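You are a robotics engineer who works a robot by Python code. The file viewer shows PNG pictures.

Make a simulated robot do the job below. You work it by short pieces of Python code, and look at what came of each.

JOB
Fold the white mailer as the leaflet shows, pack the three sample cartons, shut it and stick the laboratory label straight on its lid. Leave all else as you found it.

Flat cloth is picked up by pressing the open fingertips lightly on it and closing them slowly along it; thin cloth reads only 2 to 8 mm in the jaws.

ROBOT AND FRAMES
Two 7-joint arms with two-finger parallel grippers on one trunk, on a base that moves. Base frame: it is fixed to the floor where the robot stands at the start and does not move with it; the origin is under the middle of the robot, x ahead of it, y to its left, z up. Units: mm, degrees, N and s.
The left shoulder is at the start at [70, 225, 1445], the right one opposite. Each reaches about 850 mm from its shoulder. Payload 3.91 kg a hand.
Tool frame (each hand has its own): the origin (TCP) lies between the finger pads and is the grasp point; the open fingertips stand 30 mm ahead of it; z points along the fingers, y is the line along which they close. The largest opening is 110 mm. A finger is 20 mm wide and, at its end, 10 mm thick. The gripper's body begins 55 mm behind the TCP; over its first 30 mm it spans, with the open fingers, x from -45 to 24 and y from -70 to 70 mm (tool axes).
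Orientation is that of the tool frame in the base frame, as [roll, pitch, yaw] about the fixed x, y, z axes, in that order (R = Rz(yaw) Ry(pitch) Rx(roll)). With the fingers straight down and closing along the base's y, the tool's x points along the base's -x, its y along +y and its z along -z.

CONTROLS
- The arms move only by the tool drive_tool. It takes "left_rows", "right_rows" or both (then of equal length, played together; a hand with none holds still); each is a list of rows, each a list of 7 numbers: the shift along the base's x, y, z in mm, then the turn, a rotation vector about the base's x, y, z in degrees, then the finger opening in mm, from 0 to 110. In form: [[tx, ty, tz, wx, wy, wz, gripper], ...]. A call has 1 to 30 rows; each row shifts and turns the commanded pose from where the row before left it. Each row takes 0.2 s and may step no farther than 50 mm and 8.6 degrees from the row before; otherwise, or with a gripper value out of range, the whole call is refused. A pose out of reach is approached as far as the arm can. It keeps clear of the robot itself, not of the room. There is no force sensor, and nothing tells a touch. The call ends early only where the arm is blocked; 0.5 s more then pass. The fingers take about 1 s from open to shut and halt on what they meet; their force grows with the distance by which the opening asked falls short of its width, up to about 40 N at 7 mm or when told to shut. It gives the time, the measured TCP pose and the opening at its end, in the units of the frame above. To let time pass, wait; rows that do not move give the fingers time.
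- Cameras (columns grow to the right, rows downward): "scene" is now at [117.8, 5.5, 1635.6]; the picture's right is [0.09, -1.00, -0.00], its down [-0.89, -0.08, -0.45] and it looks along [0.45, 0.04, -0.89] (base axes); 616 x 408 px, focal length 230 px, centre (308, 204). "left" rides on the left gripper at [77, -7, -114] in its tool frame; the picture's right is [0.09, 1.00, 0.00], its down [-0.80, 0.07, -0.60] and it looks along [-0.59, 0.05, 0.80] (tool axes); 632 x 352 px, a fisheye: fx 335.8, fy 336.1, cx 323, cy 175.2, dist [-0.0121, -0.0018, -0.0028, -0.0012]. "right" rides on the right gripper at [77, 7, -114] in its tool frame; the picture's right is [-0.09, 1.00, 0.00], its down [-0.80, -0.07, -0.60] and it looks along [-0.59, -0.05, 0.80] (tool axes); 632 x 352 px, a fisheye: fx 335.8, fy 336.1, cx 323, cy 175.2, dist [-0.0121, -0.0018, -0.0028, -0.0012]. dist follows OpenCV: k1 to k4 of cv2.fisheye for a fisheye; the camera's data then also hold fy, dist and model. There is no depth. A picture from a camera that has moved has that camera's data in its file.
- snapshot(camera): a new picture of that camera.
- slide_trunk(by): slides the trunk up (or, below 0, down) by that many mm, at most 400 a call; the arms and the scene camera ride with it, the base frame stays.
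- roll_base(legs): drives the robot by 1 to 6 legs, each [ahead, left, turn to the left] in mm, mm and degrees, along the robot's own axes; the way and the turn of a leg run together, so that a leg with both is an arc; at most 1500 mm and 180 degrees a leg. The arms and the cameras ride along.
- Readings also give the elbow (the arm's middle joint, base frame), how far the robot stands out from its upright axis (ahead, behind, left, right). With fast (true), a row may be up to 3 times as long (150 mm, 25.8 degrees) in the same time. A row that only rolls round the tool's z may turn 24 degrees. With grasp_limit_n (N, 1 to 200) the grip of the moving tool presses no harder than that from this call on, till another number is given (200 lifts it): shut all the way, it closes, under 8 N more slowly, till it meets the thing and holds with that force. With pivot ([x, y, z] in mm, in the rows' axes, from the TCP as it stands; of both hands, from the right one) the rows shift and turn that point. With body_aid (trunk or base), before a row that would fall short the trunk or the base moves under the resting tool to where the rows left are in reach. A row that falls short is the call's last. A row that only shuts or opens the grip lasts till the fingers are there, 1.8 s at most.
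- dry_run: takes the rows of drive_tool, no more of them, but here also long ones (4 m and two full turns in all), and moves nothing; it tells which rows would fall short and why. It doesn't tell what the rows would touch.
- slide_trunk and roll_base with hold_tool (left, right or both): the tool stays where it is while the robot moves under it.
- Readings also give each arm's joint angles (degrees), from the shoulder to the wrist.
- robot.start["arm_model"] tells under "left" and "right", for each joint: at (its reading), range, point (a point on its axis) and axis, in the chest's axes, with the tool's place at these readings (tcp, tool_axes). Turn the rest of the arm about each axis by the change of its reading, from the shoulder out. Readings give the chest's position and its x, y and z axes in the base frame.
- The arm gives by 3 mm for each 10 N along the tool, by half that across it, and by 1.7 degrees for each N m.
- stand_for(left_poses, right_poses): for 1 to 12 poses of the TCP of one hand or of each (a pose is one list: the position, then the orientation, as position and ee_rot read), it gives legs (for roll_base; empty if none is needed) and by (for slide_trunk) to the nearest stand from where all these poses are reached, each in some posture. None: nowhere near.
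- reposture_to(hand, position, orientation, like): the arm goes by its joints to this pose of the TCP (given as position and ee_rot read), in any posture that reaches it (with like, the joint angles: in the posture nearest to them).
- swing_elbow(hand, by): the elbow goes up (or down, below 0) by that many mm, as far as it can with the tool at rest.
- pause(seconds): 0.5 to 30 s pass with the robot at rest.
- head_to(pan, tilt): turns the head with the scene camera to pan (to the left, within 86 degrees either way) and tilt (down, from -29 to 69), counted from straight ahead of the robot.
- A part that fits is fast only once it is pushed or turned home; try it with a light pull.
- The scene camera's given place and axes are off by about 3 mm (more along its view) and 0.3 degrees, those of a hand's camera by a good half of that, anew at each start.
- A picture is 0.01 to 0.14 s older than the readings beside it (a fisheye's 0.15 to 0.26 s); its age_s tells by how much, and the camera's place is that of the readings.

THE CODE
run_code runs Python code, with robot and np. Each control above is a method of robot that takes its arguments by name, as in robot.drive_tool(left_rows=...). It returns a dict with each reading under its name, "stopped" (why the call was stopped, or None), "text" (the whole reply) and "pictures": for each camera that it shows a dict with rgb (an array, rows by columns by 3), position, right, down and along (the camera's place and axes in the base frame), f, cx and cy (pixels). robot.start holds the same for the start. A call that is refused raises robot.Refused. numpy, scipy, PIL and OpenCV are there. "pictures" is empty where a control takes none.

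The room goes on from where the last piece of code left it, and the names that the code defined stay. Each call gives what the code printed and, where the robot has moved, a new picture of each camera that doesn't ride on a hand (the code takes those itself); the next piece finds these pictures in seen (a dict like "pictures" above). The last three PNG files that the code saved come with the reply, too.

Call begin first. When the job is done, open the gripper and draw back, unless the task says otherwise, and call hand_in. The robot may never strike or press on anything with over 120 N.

Request:
begin()

```text
The code runs in /workdir/runs/start0.
time_s: 0.0
left_position: [468.2, 397.4, 994.5]
left_ee_rot: [180.0, -0.1, -180.0]
left_opening: 109.7
left_joint angles: [8.9, 4.8, 20.5, 88.2, 9.5, -98.2, -30.4]
left_elbow: [137.3, 260.4, 1152.5]
right_position: [404.3, -413.3, 988.8]
right_ee_rot: [180.0, -0.1, 179.9]
right_opening: 109.9
right_joint angles: [0.1, 0.6, 28.8, 98.4, 3.3, -98.7, -32.0]
right_elbow: [88.8, -238.9, 1144.4]
trunk travel left (down, up): [-940.0, 0.0]
robot x, y, heading: [0.4, 2.1, 0.0]
stands out: [519.0, 265.0, 466.0, 484.0]
chest position: [5.6, 0.7, 1444.6]
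chest axes: [[1.0, 0.0, -0.003], [0.0, 1.0, 0.0], [0.003, 0.0, 1.0]]
head pan, tilt: [4.9, 63.0]
at 0 s; pictures: scene
```

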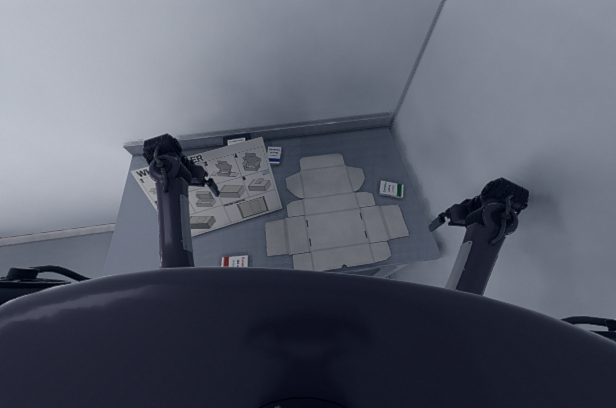

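```python
from PIL import Image
import cv2, json
print({k:(v if k not in('pictures','arm_model','text') else None) for k,v in robot.start.items()})
print(robot.start['arm_model'])
def save(p,name,scale=2,crop=None):
    im=Image.fromarray(p['rgb'])
    if crop: im=im.crop(crop)
    im=im.resize((int(im.width*scale),int(im.height*scale)),Image.LANCZOS)
    im.save(name)
r=robot.snapshot(camera='scene'); ps=r['pictures']['scene']
print({k:v for k,v in ps.items() if k!='rgb'})
save(ps,'s.png',4,(110,110,460,290))
pl=robot.snapshot(camera='left')['pictures']['left']; save(pl,'l.png')
pr=robot.snapshot(camera='right')['pictures']['right']; save(pr,'r.png')
print({k:v for k,v in pl.items() if k!='rgb'})
```

```text
{'stopped': None, 'text': None, 'time_s': 0.0, 'left_position': [468.2, 397.4, 994.5], 'left_ee_rot': [180.0, -0.1, -180.0], 'left_opening': 109.7, 'left_joint angles': [8.9, 4.8, 20.5, 88.2, 9.5, -98.2, -30.4], 'left_elbow': [137.3, 260.4, 1152.5], 'right_position': [404.3, -413.3, 988.8], 'right_ee_rot': [180.0, -0.1, 179.9], 'right_opening': 109.9, 'right_joint angles': [0.1, 0.6, 28.8, 98.4, 3.3, -98.7, -32.0], 'right_elbow': [88.8, -238.9, 1144.4], 'trunk travel left (down, up)': [-940.0, 0.0], 'robot x, y, heading': [0.4, 2.1, 0.0], 'stands out': [519.0, 265.0, 466.0, 484.0], 'chest position': [5.6, 0.7, 1444.6], 'chest axes': [[1.0, 0.0, -0.003], [0.0, 1.0, 0.0], [0.003, 0.0, 1.0]], 'head pan, tilt': [4.9, 63.0], 'pictures': None, 'arm_model': None}
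{'left': {'at': [8.92, 4.8, 20.52, 88.18, 9.5, -98.22, -30.42], 'range': [[-66.0, 170.0], [-23.0, 147.0], [-147.0, 147.0], [2.0, 144.0], [-84.0, 84.0], [-115.0, 115.0], [-172.0, 172.0]], 'point': [[65.6, 155.0, 0.4], [65.6, 225.0, 0.4], [79.8, 232.5, -88.2], [131.3, 257.1, -291.3], [397.4, 358.8, -269.5], [461.3, 396.4, -258.5], [461.6, 396.4, -313.5]], 'axis': [[0.0, -1.0, 0.0], [0.9874, 0.0, 0.1581], [-0.1575, -0.0837, 0.984], [0.3586, -0.9332, -0.0219], [-0.1283, -0.0725, 0.9891], [0.5063, -0.8624, 0.0024], [-0.0051, -0.0002, 1.0]], 'slides': [False, False, False, False, False, False, False], 'tcp': [462.3, 396.4, -448.5], 'tool_axes': [[-1.0, 0.0001, -0.0051], [0.0001, 1.0, 0.0002], [0.0051, 0.0002, -1.0]]}, 'right': {'at': [0.15, 0.58, 28.76, 98.36, 3.26, -98.68, -31.99], 'range': [[-66.0, 170.0], [-23.0, 147.0], [-147.0, 147.0], [2.0, 144.0], [-84.0, 84.0], [-115.0, 115.0], [-172.0, 172.0]], 'point': [[65.6, -155.0, 0.4], [65.6, -225.0, 0.4], [66.1, -225.9, -89.6], [84.9, -237.7, -299.4], [334.4, -374.6, -274.9], [397.3, -413.8, -263.3], [397.5, -413.8, -318.3]], 'axis': [[0.0, -1.0, 0.0], [-1.0, 0.0, -0.0056], [0.0056, -0.0102, -0.9999], [-0.4813, -0.8766, 0.0062], [0.133, -0.08, -0.9879], [-0.5298, -0.8481, -0.0026], [0.0051, -0.0001, -1.0]], 'slides': [False, False, False, False, False, False, False], 'tcp': [398.2, -413.8, -453.3], 'tool_axes': [[-1.0, 0.0001, -0.0051], [0.0001, 1.0, -0.0001], [0.0051, -0.0001, -1.0]]}}
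{'position': array([ 117.8,    5.5, 1635.6]), 'right': array([ 8.610e-02, -9.963e-01, -2.000e-04]), 'down': array([-0.8891, -0.0767, -0.4513]), 'along': array([ 0.4496,  0.0391, -0.8924]), 'f': 230.4, 'cx': 308.0, 'cy': 204.0, 'age_s': 0.131}
{'position': array([ 391.9,  388.9, 1108.1]), 'right': array([-0.0886,  0.996 ,  0.0012]), 'down': array([0.8017, 0.0706, 0.5935]), 'along': array([ 0.5911,  0.0536, -0.8048]), 'f': 335.8, 'cx': 323.0, 'cy': 175.2, 'fy': 336.1, 'dist': array([-0.0121, -0.0018, -0.0028, -0.0012]), 'model': 'fisheye', 'age_s': 0.183}
at 0 s; pictures: s.png, l.png, r.png
```

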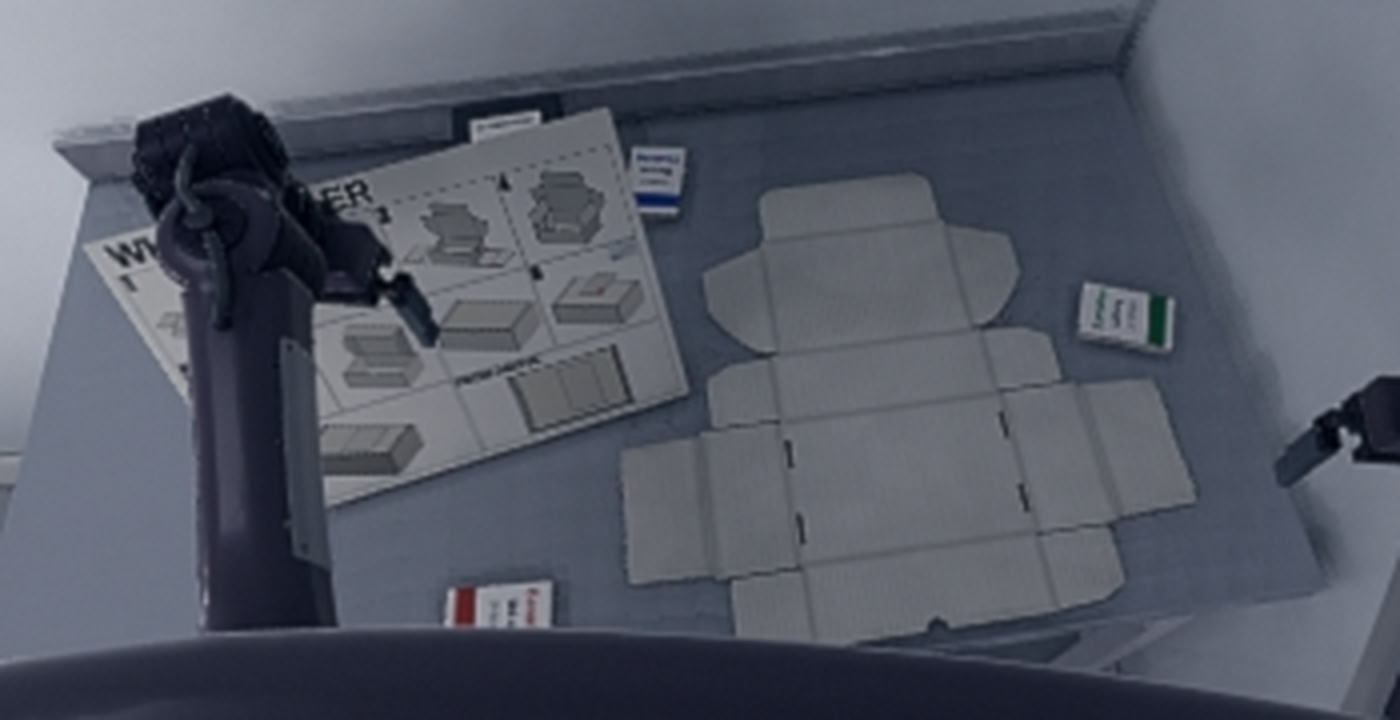

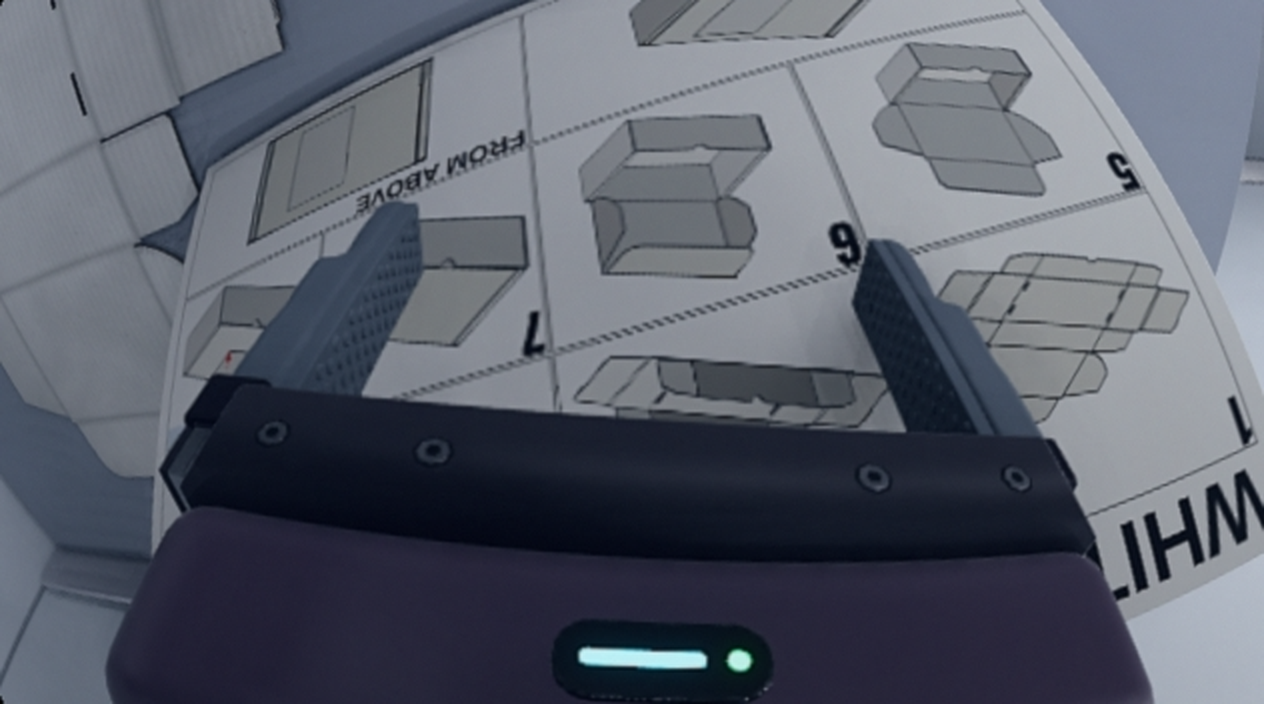

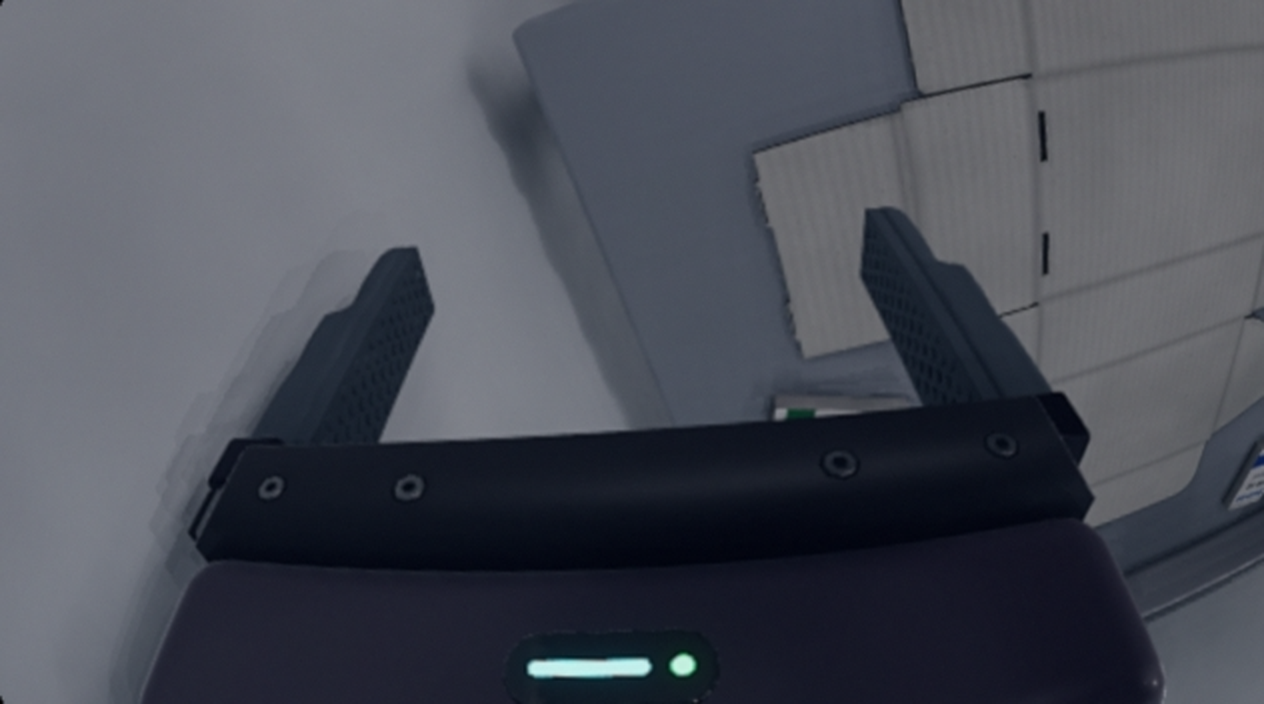

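```python
from scipy.spatial.transform import Rotation as Rot, Slerp
np.set_printoptions(precision=1,suppress=True,linewidth=150)
ST={}
def upd(r):
    for k,v in r.items():
        if k not in('pictures','text'): ST[k]=v
    return r
upd(robot.start)
def Rof(e): return Rot.from_euler('xyz',e,degrees=True)
def P(h): return np.array(ST[h+'_position'],float)
def RR(h): return Rof(ST[h+'_ee_rot'])
def snap(c):
    return robot.snapshot(camera=c)['pictures'][c]
def ray(p,u,v):
    fx=p['f']; fy=p.get('fy',fx)
    x=(u-p['cx'])/fx; y=(v-p['cy'])/fy
    if p.get('model')=='fisheye':
        td=np.hypot(x,y); k=p['dist']; t=td
        for _ in range(20):
            t=td/(1+k[0]*t**2+k[1]*t**4+k[2]*t**6+k[3]*t**8)
        s=np.sin(t)/max(td,1e-9)
        d=np.array([x*s,y*s,np.cos(t)])
    else: d=np.array([x,y,1.])
    w=d[0]*np.array(p['right'])+d[1]*np.array(p['down'])+d[2]*np.array(p['along'])
    return np.array(p['position'],float),w/np.linalg.norm(w)
def proj(p,X):
    X=np.asarray(X,float); d=X-np.array(p['position'])
    x=d@np.array(p['right']); y=d@np.array(p['down']); z=d@np.array(p['along'])
    fx=p['f']; fy=p.get('fy',fx)
    if p.get('model')=='fisheye':
        r=np.hypot(x,y); t=np.arctan2(r,z); k=p['dist']
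        td=t*(1+k[0]*t**2+k[1]*t**4+k[2]*t**6+k[3]*t**8)
        s=td/np.maximum(r,1e-9)
        return np.stack([p['cx']+fx*x*s,p['cy']+fy*y*s],-1)
    return np.stack([p['cx']+fx*x/z,p['cy']+fy*y/z],-1)
def onz(p,u,v,z):
    o,d=ray(p,u,v); return o+d*(z-o[2])/d[2]
def tri(obs):
    A=np.zeros((3,3));b=np.zeros(3);rs=[]
    for p,u,v in obs:
        o,d=ray(p,u,v);M=np.eye(3)-np.outer(d,d);A+=M;b+=M@o;rs.append((o,M))
    X=np.linalg.solve(A,b)
    return X,[round(float(np.linalg.norm(M@(X-o))),1) for o,M in rs]
r=upd(robot.drive_tool(left_rows=[[-10,0,40,0,0,0,110]]*4))
print(r['text'])
pl1=snap('left'); Image.fromarray(pl1['rgb'][::-1,::-1]).resize((1580,880),Image.LANCZOS).save('l.png')
```

```text
time_s: 2.4
left_position: [449.8, 396.2, 1052.4]
left_ee_rot: [180.0, -0.1, -180.0]
left_opening: 109.7
left_joint angles: [6.7, 13.9, 9.9, 97.0, 38.6, -110.2, -48.5]
left_elbow: [122.4, 300.5, 1158.1]
left hand out of reach, approached as far as the arm can: row 2 (row 2: the arm would meet the robot's body; short by 22.0 mm and 0.0 degrees)
right_position: [404.4, -413.3, 989.1]
right_ee_rot: [180.0, -0.1, 179.9]
right_opening: 109.9
right_joint angles: [0.2, 0.6, 28.7, 98.3, 3.3, -98.8, -31.9]
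right_elbow: [89.4, -237.8, 1147.2]
left joints allow a turn about the tool's z of: [180.0, 0.0]
trunk travel left (down, up): [-940.0, 0.0]
robot x, y, heading: [0.4, 2.1, 0.0]
stands out: [502.0, 265.0, 467.0, 484.0]
chest position: [5.5, 0.8, 1444.8]
chest axes: [[1.0, 0.0, -0.003], [0.0, 1.0, -0.0001], [0.003, 0.0001, 1.0]]
head pan, tilt: [4.9, 63.0]
at 2 s; pictures: scene, l.png
```

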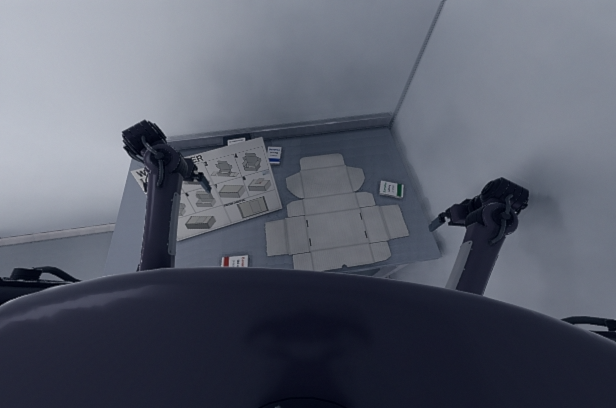

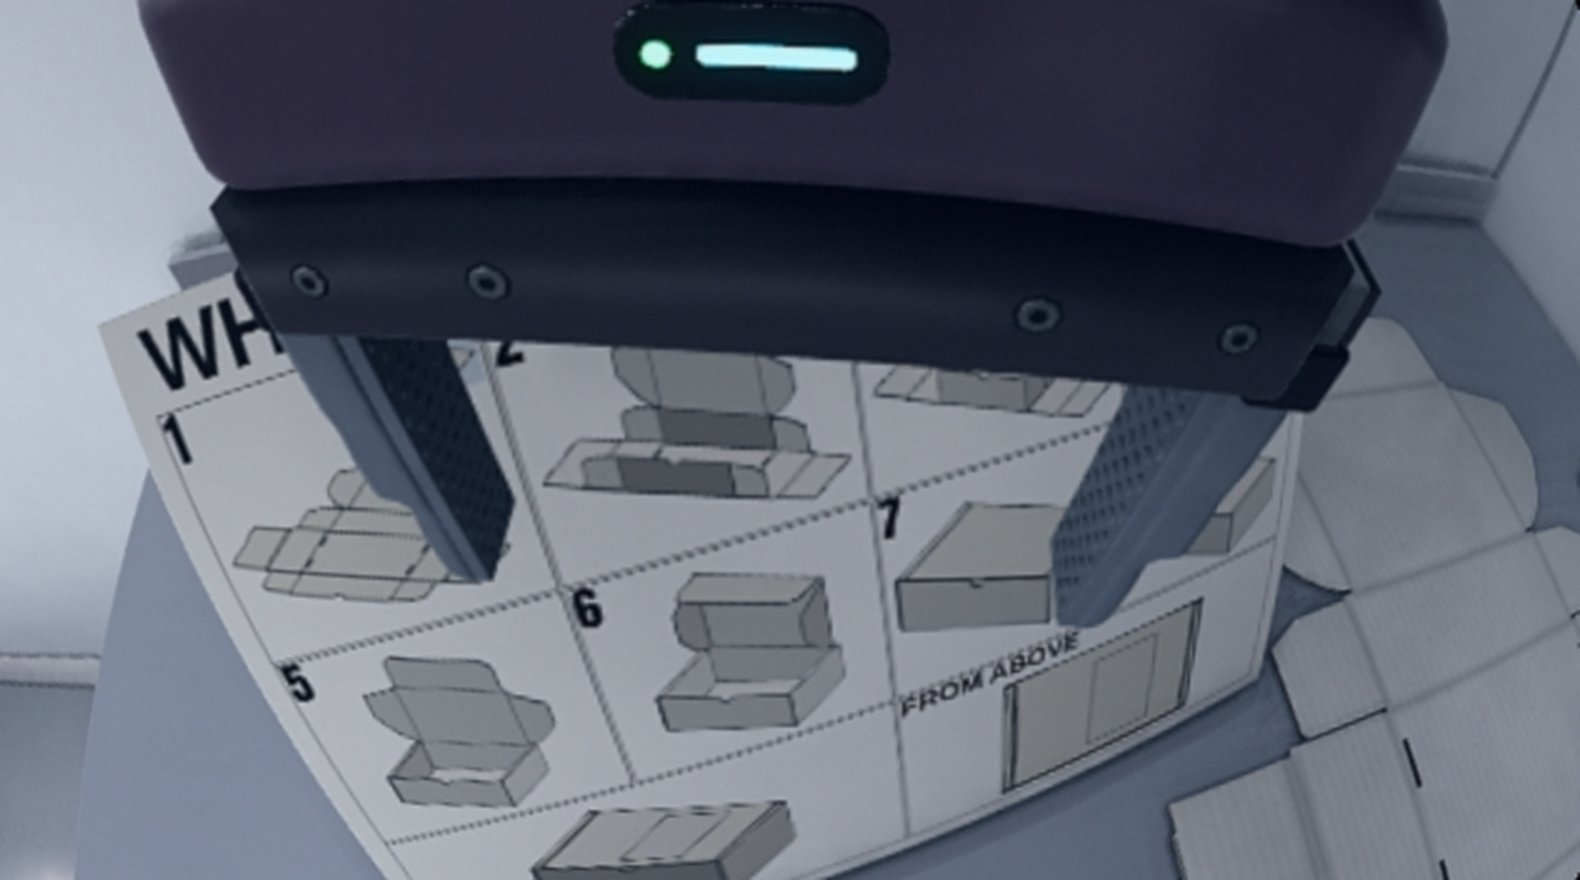

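```python
def sc(u,v): return (110+u/4-0.5+0.125,110+v/4-0.5+0.125)
def h2(u,v): return (u/2-.25,v/2-.25)
for a,b in [((1027,511),(1042,112)),((1021,484),(1044,160)),((1007,436),(1045,233)),((1003,413),(1045,274)),((1196,501),(755,153)),((1155,379),(805,358)),((1322,588),(517,32))]:
    print(tri([(ps,*sc(*a)),(pr,*h2(*b))]))
def l1(u,v): return (631-(u/2.5-.3),351-(v/2.5-.3))
print('leaflet')
print(tri([(ps,*sc(84,243)),(pl1,*l1(100,325))]))
print(tri([(ps,*sc(689,393)),(pl1,*l1(1258,680)),(pl,*h2(208,170))]))
print(tri([(ps,*sc(787,441)),(pl1,*l1(1407,740))]))
```

```text
(array([ 423.7, -195.2,  779.1]), [0.5, 0.5])
(array([ 451.4, -189.9,  780.1]), [0.2, 0.2])
(array([ 501.4, -177.4,  777.9]), [1.0, 1.0])
(array([ 526.6, -173.3,  781.7]), [0.6, 0.6])
(array([ 448.3, -360.3,  777.4]), [0.9, 0.9])
(array([ 578. , -330.5,  782.7]), [0.1, 0.1])
(array([ 374.9, -473.9,  768. ]), [0.8, 0.8])
leaflet
(array([ 492. ,  599.2, 1034.9]), [1.3, 1.3])
(array([516.4, 147. , 790.8]), [0.2, 2.0, 1.7])
(array([474.1,  43. , 786.9]), [0.0, 0.0])
at 2 s; pictures: none, as the robot has not moved
```

```python
from PIL import ImageDraw
def enh(a,gain=None):
    a=a.astype(np.float32)
    hi=np.percentile(a,99.5)
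    return np.clip(a*235/max(hi,1),0,255).astype(np.uint8)
def ortho(p,z,xr,yr,s=1.5,name=None,grid=50):
    xs=np.arange(xr[1],xr[0],-1/s); ys=np.arange(yr[1],yr[0],-1/s)
    X,Y=np.meshgrid(xs,ys,indexing='ij')
    uv=proj(p,np.stack([X,Y,np.full_like(X,z)],-1)).astype(np.float32)
    im=cv2.remap(p['rgb'],uv[...,0],uv[...,1],cv2.INTER_CUBIC)
    im=Image.fromarray(enh(im)); d=ImageDraw.Draw(im)
    if grid:
        for x in range(int(np.ceil(xr[0]/grid))*grid,int(xr[1]),grid):
            v=(xr[1]-x)*s; d.line([(0,v),(12,v)],fill=(255,255,0)); d.text((14,v-5),str(x),fill=(255,255,0))
            for y in range(int(np.ceil(yr[0]/grid))*grid,int(yr[1]),grid):
                u=(yr[1]-y)*s; d.line([(u-2,v),(u+2,v)],fill=(255,0,0)); d.line([(u,v-2),(u,v+2)],fill=(255,0,0))
        for y in range(int(np.ceil(yr[0]/grid))*grid,int(yr[1]),grid):
            u=(yr[1]-y)*s; d.line([(u,0),(u,12)],fill=(255,255,0)); d.text((u-10,14),str(y),fill=(255,255,0))
    if name: im.save(name)
    return im
ps2=seen['scene']
ortho(ps2,779,(250,1050),(-550,750),1.2,'o.png')
```

```text
at 2 s; pictures: o.png
```

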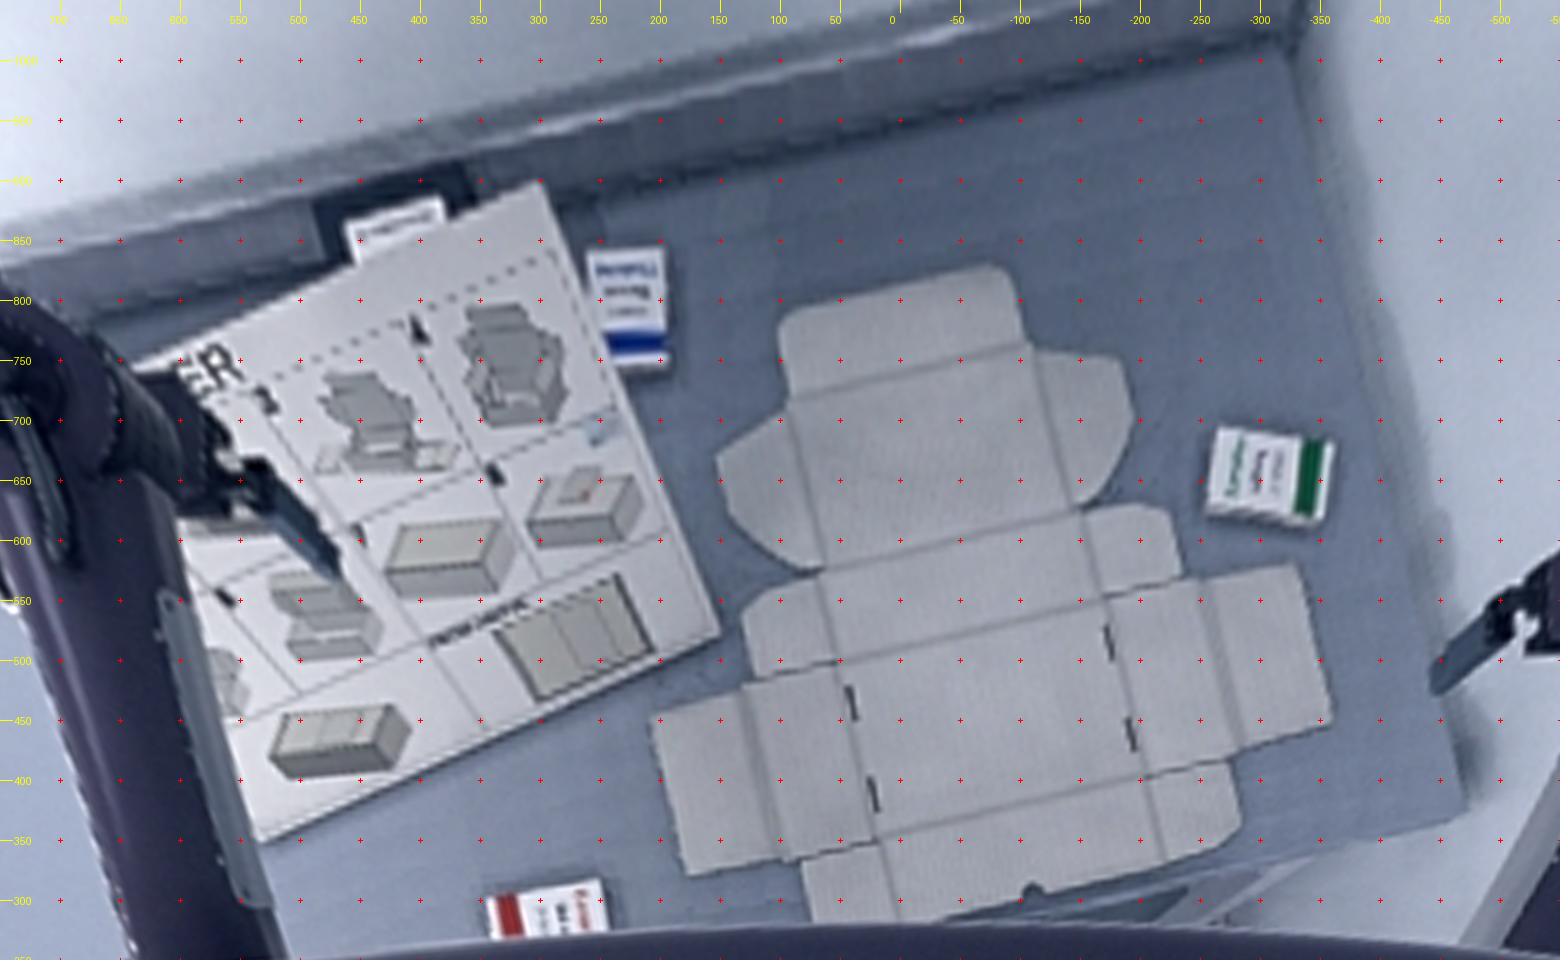

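```python
ims=[]
look={}
for pan,tilt in [(-60,55),(60,55),(10,25),(-85,69)]:
    r=upd(robot.head_to(pan=pan,tilt=tilt))
    p=snap('scene'); look[(pan,tilt)]=p; ims.append(enh(p['rgb']))
Image.fromarray(np.vstack([np.hstack(ims[:2]),np.hstack(ims[2:])])).save('a.png')
r=upd(robot.head_to(pan=10,tilt=55))
```

```text
at 12 s; pictures: scene, a.png
```

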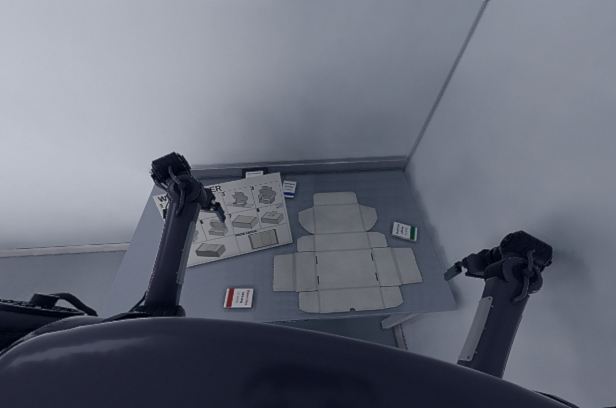

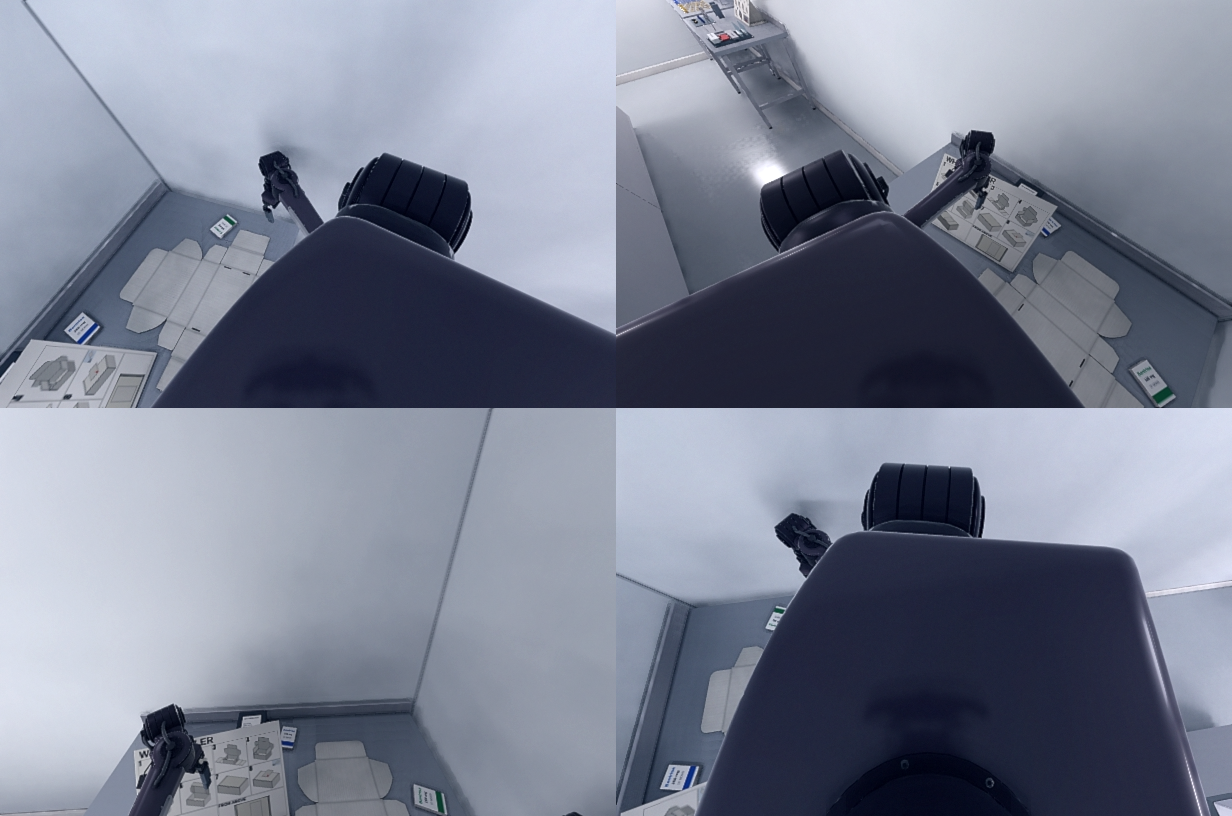

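```python
p3=seen['scene']
print(onz(p3,398,330,0),onz(p3,404,350,0))
q=look[(-85,69)]
print(onz(q,536,189,0),onz(q,615,181,0))
print(onz(p3,0,256,0),onz(p3,130,250,0))
for uv in [(456,309),(405,171),(153,187),(103,305)]: print(onz(p3,*uv,778))
save(p3,'s.png',4,(130,140,480,360))
```

```text
[ 399.1 -514.7    0. ] [ 296.2 -545.3    0. ]
[-1653.1  -968.9    -0. ] [-2298.1 -1096.2     0. ]
[ 387.7 2411.4    0. ] [ 599.6 1476.7    0. ]
[ 370.6 -467.3  778. ]
[1007.7 -334.9  778. ]
[691.2 872.6 778. ]
[171.2 752.3 778. ]
at 12 s; pictures: s.png
```

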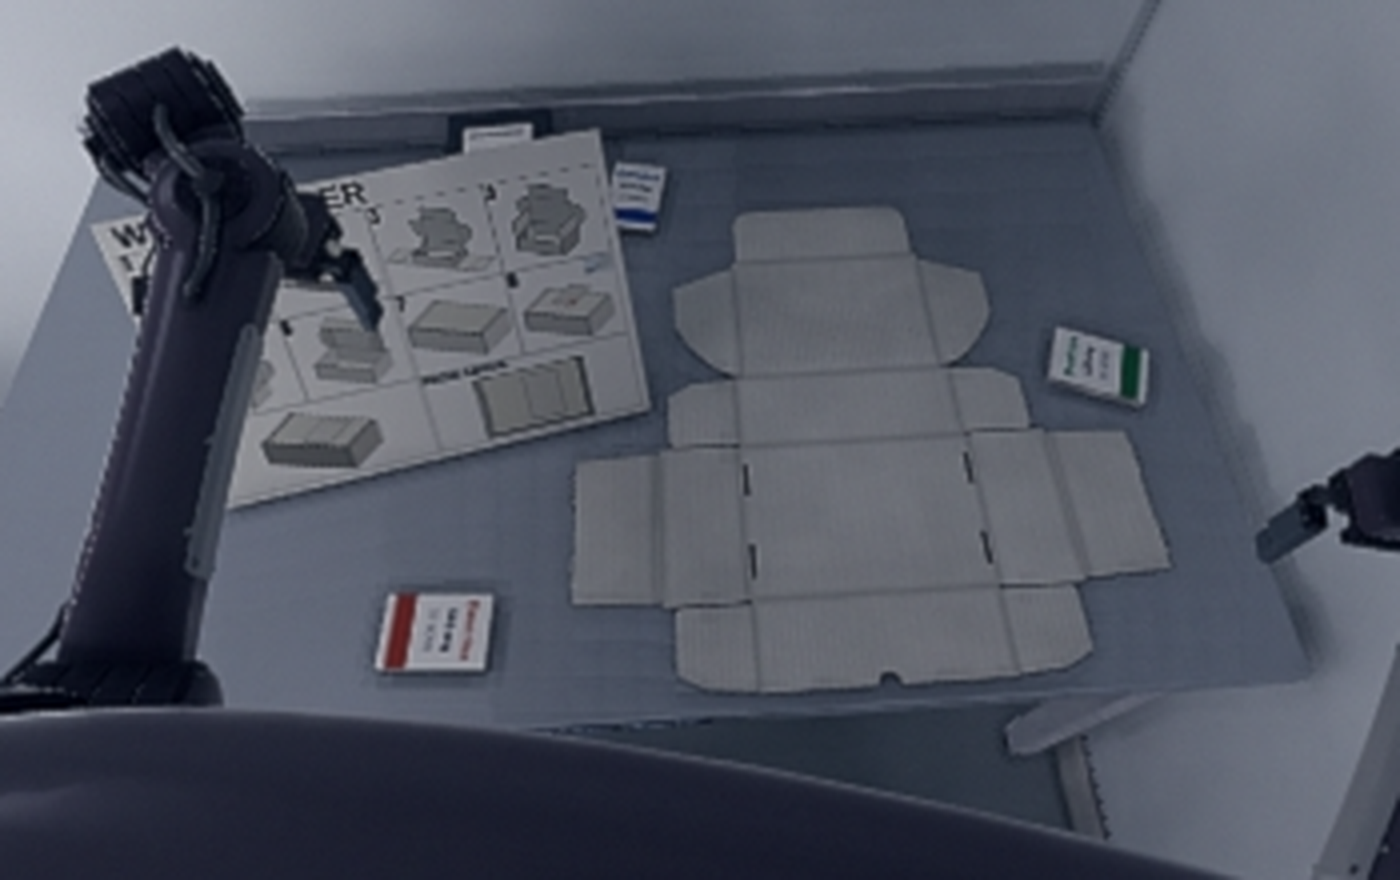

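```python
def unit(v): v=np.array(v,float); return v/np.linalg.norm(v)
def Rzy(z,y):
    z=unit(z); y=np.array(y,float); y=unit(y-z*(y@z)); x=np.cross(y,z)
    return Rot.from_matrix(np.stack([x,y,z],1))
def Rzx(z,x):
    z=unit(z); x=np.array(x,float); x=unit(x-z*(x@z)); y=np.cross(z,x)
    return Rot.from_matrix(np.stack([x,y,z],1))
CMD={h:[P(h),RR(h),110.] for h in('left','right')}
def sync(h=None):
    for k in ([h] if h else ['left','right']):
        CMD[k][0]=P(k); CMD[k][1]=RR(k)
def seg(p0,R0,p1,R1,g0,g1,step=45,astep=8,n=None):
    d=p1-p0; w=(R1*R0.inv()).as_rotvec(degrees=True)
    if n is None: n=max(1,int(np.ceil(max(np.linalg.norm(d)/step,np.linalg.norm(w)/astep))))
    return [list(d/n)+list(w/n)+[float(g1)] for i in range(n)]
def mkrows(h,wps,step=45,astep=8):
    p,R,g=CMD[h]; rows=[]
    for wp in wps:
        p1=p if wp[0] is None else np.array(wp[0],float)
        R1=R if len(wp)<2 or wp[1] is None else wp[1]
        g1=g if len(wp)<3 or wp[2] is None else wp[2]
        rows+=seg(p,R,p1,R1,g,g1,step,astep); p,R,g=p1,R1,g1
    return rows
def applyrows(h,rows):
    for r in rows:
        CMD[h][0]=CMD[h][0]+np.array(r[:3]); CMD[h][1]=Rot.from_rotvec(r[3:6],degrees=True)*CMD[h][1]; CMD[h][2]=r[6]
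KEYS=('time_s','left_position','left_ee_rot','left_opening','left_joint angles','left_elbow','right_position','right_ee_rot','right_opening','right_joint angles','right_elbow','trunk travel left','robot x, y','stands out','chest ','head pan','left joints allow','right joints allow')
def extra(r):
    return [l for l in r['text'].split('\n') if not l.startswith(KEYS)]
def drive(L=None,Rr=None,quiet=False,**kw):
    n=max(len(L or []),len(Rr or []))
    if L and Rr:
        L=L+[[0]*6+[L[-1][6]]]*(n-len(L)); Rr=Rr+[[0]*6+[Rr[-1][6]]]*(n-len(Rr))
    ok=True
    for i in range(0,n,30):
        a={}
        if L: a['left_rows']=[[float(x) for x in r] for r in L[i:i+30]]
        if Rr: a['right_rows']=[[float(x) for x in r] for r in Rr[i:i+30]]
        r=upd(robot.drive_tool(**a,**kw))
        if L: applyrows('left',L[i:i+30])
        if Rr: applyrows('right',Rr[i:i+30])
        ex=extra(r)
        if ex: print('!!',ex)
        if r['stopped'] or any('out of reach' in e for e in ex):
            print('STOPPED',r['stopped']); ok=False
            for h,x in(('left',L),('right',Rr)):
                if x: print(h,'cmd',CMD[h][0],'meas',P(h)); sync(h)
            break
    if not quiet:
        for h,x in(('left',L),('right',Rr)):
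            if x: rep(h)
    return ok
def rep(h):
    print(h,'p',P(h),'err',P(h)-CMD[h][0],'aerr',(RR(h)*CMD[h][1].inv()).as_rotvec(degrees=True),'g',ST[h+'_opening'],'q',np.array(ST[h+'_joint angles']).round(),'elb',np.array(ST[h+'_elbow']).round())
def go(h,*wps,step=45,astep=8,**kw):
    rows=mkrows(h,wps,step,astep)
    return drive(L=rows,**kw) if h=='left' else drive(Rr=rows,**kw)
def dry(h,*wps):
    rows=[[float(x) for x in r] for r in mkrows(h,wps,100,20)]
    r=robot.dry_run(**{h+'_rows':rows}); print(r['text'])
def savehand(p,name,scale=2.5,flip=True,crop=None):
    a=enh(p['rgb']); im=Image.fromarray(a)
    if crop: im=im.crop(crop)
    if flip: im=im.rotate(180)
    im.resize((int(im.width*scale),int(im.height*scale)),Image.LANCZOS).save(name)
a=np.radians(22); hd=np.array([np.cos(a),np.sin(a),0]); lf=np.array([-np.sin(a),np.cos(a),0]); UP=np.array([0,0,1.])
def Rp(pitch,yaw):  # pitch: degrees forward from straight down
    return Rot.from_euler('z',yaw,degrees=True)*Rot.from_euler('y',-pitch,degrees=True)*Rof([180,0,180])
print(Rp(40,22).as_matrix())
dry('left',([450,370,1130],Rp(45,22)))
dry('right',([430,-300,1000],Rp(0,12.3)))
```

```text
[[-0.7 -0.4  0.6]
 [-0.3  0.9  0.2]
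 [-0.6  0.  -0.8]]
left hand would fall short: row 3 (row 3: the arm would meet the robot's body; short by 20.0 mm and 13.0 degrees; another posture of the arm reaches the last pose; with body_aid the robot looks for a place from which the rows are in reach)
every row is in reach
at 12 s; pictures: scene
```

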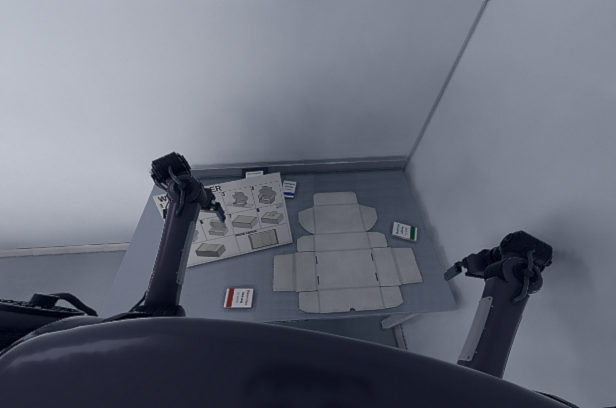

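```python
go('right',([430,-300,1000],Rp(0,0)))
r=upd(robot.roll_base(legs=[[-150,0,0],[0,0,12.3]])); print(r['text']); sync()
r=upd(robot.head_to(pan=20,tilt=50))
```

```text
!! ["right hand out of reach, approached as far as the arm can: row 3 (row 3: the arm would meet the robot's body; short by 10.0 mm and 0.0 degrees)"]
STOPPED None
right cmd [ 430. -300. 1000.] meas [ 425.8 -311.2  998.3]
right p [ 425.8 -311.2  998.3] err [0. 0. 0.] aerr [0. 0. 0.] g 109.9 q [  -1.    9.   -1.  100.   46. -103.  -44.] elb [  81. -273. 1148.]
time_s: 17.3
left_position: [203.0, 482.5, 1052.7]
left_ee_rot: [-180.0, 0.0, -167.7]
left_opening: 109.7
left_joint angles: [6.6, 13.9, 9.9, 97.0, 38.6, -110.3, -48.5]
left_elbow: [-94.4, 317.4, 1158.6]
right_position: [328.8, -215.4, 999.0]
right_ee_rot: [180.0, -0.1, -167.7]
right_opening: 109.9
right_joint angles: [-1.0, 9.2, -1.2, 100.3, 45.9, -102.8, -43.7]
right_elbow: [-14.0, -249.2, 1148.3]
trunk travel left (down, up): [-940.0, 0.0]
robot x, y, heading: [-153.2, -1.4, 12.3]
stands out: [502.0, 265.0, 468.0, 381.0]
chest position: [-148.0, 0.7, 1445.8]
chest axes: [[0.9776, 0.2106, -0.0028], [-0.2106, 0.9776, -0.0007], [0.0026, 0.0013, 1.0]]
head pan, tilt: [9.9, 55.0]
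at 18 s; pictures: scene
```

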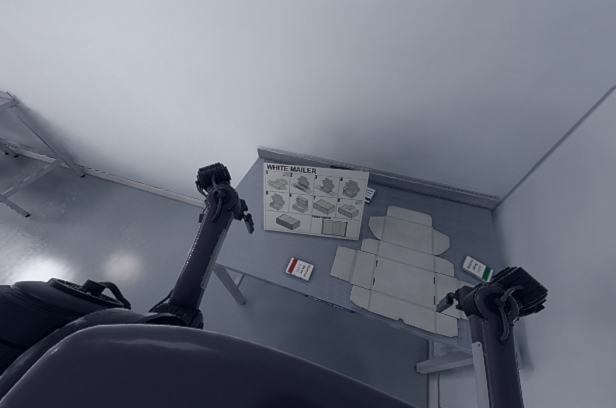

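```python
dry('left',([380,330,1080],Rp(45,22)))
go('left',([380,330,1080],Rp(45,22)))
pA=snap('left'); savehand(pA,'l.png')
```

```text
left hand would fall short: row 3 (row 3: the arm would meet the robot's body; short by 67.0 mm and 14.0 degrees; another posture of the arm reaches the last pose; with body_aid the robot looks for a place from which the rows are in reach)
!! ["left hand out of reach, approached as far as the arm can: row 5 (row 5: the arm would meet the robot's body; short by 26.0 mm and 5.0 degrees)"]
STOPPED None
left cmd [ 380.  330. 1080.] meas [ 329.9  370.7 1072.1]
left p [ 329.9  370.7 1072.1] err [0. 0. 0.] aerr [0. 0. 0.] g 109.7 q [  6. -10.   2. 104.  42. -71. -41.] elb [ -73.  198. 1152.]
at 21 s; pictures: scene, l.png
```

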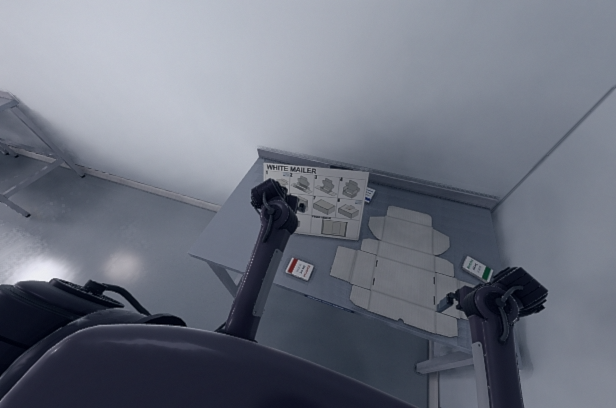

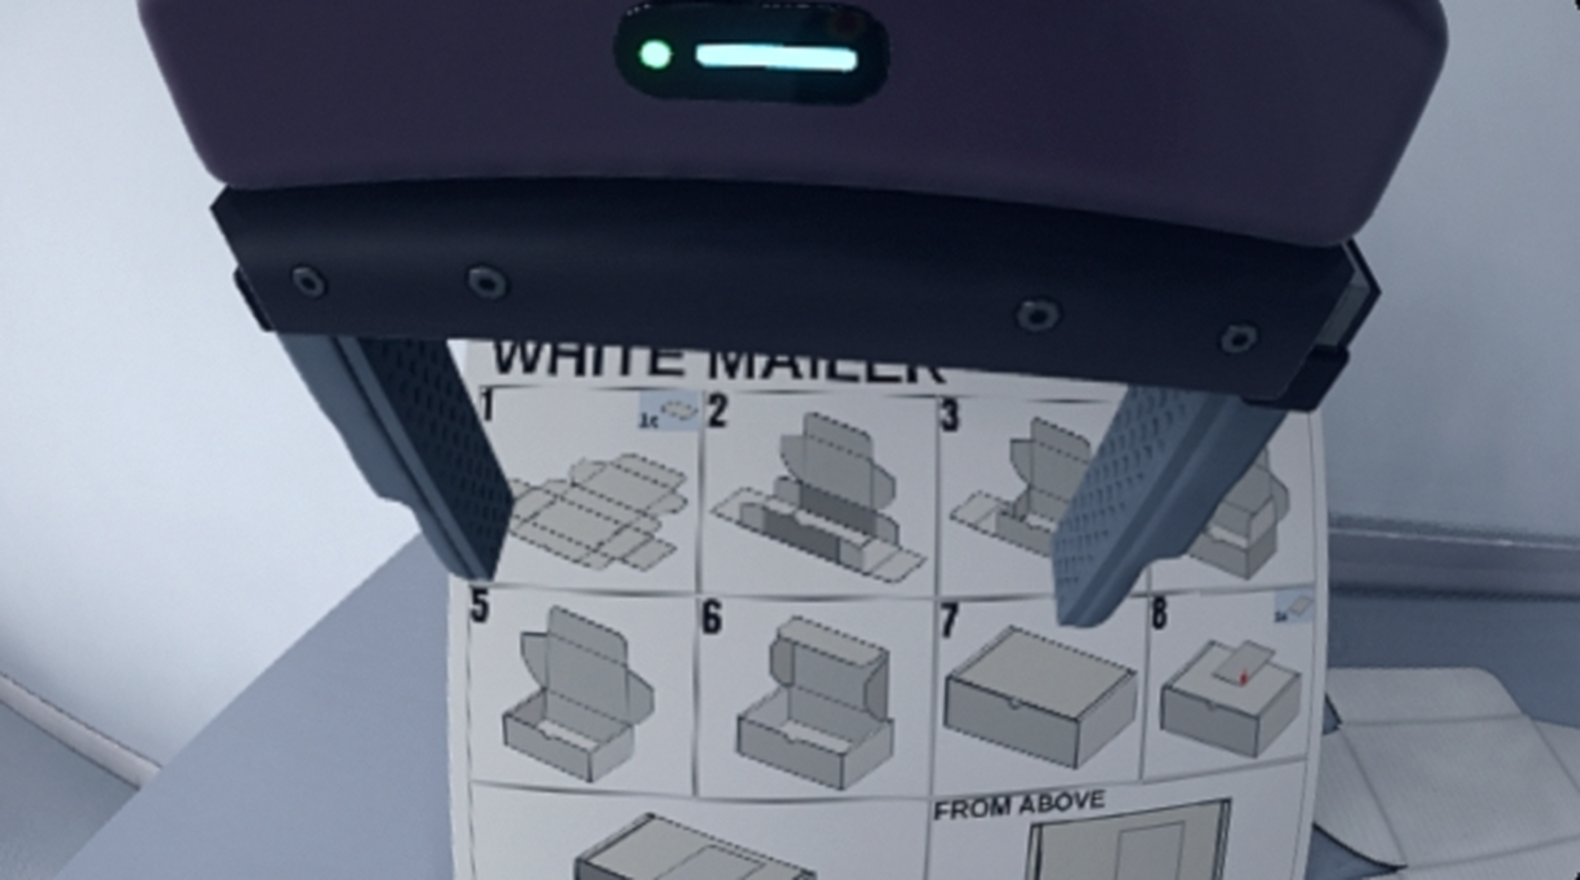

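```python
r=upd(robot.swing_elbow(hand='left',by=60)); print(extra(r)); sync('left'); rep('left')
go('left',([450,270,1000],Rp(42,22)))
pB=snap('left'); savehand(pB,'l.png')
go('left',([430,260,920],Rp(42,22)))
pC=snap('left'); savehand(pC,'l2.png')
go('left',([370,400,920],Rp(42,22)))
pD=snap('left'); savehand(pD,'l3.png')
```

```text
[]
left p [ 329.6  371.1 1072.4] err [0. 0. 0.] aerr [0. 0. 0.] g 109.7 q [ 14.  36. -16. 102. -56. -63.  87.] elb [ -90.  418. 1209.]
left p [ 450.3  273.4 1000.1] err [0.3 3.4 0.1] aerr [ 0.1  0.  -0.1] g 109.7 q [ 35.  24. -56.  74.  -8. -56.  72.] elb [  13.  379. 1223.]
left p [431.9 263.  920.7] err [1.9 3.  0.7] aerr [ 0.1  0.  -0. ] g 109.7 q [ 33.  20. -64.  64.   2. -47.  71.] elb [  13.  356. 1212.]
left p [371.1 400.3 922.3] err [1.1 0.3 2.3] aerr [-0.  -0.  -0.1] g 109.7 q [ 26.  40. -57.  75.  -5. -38.  75.] elb [ -62.  438. 1235.]
at 29 s; pictures: scene, l.png, l2.png, l3.png
```

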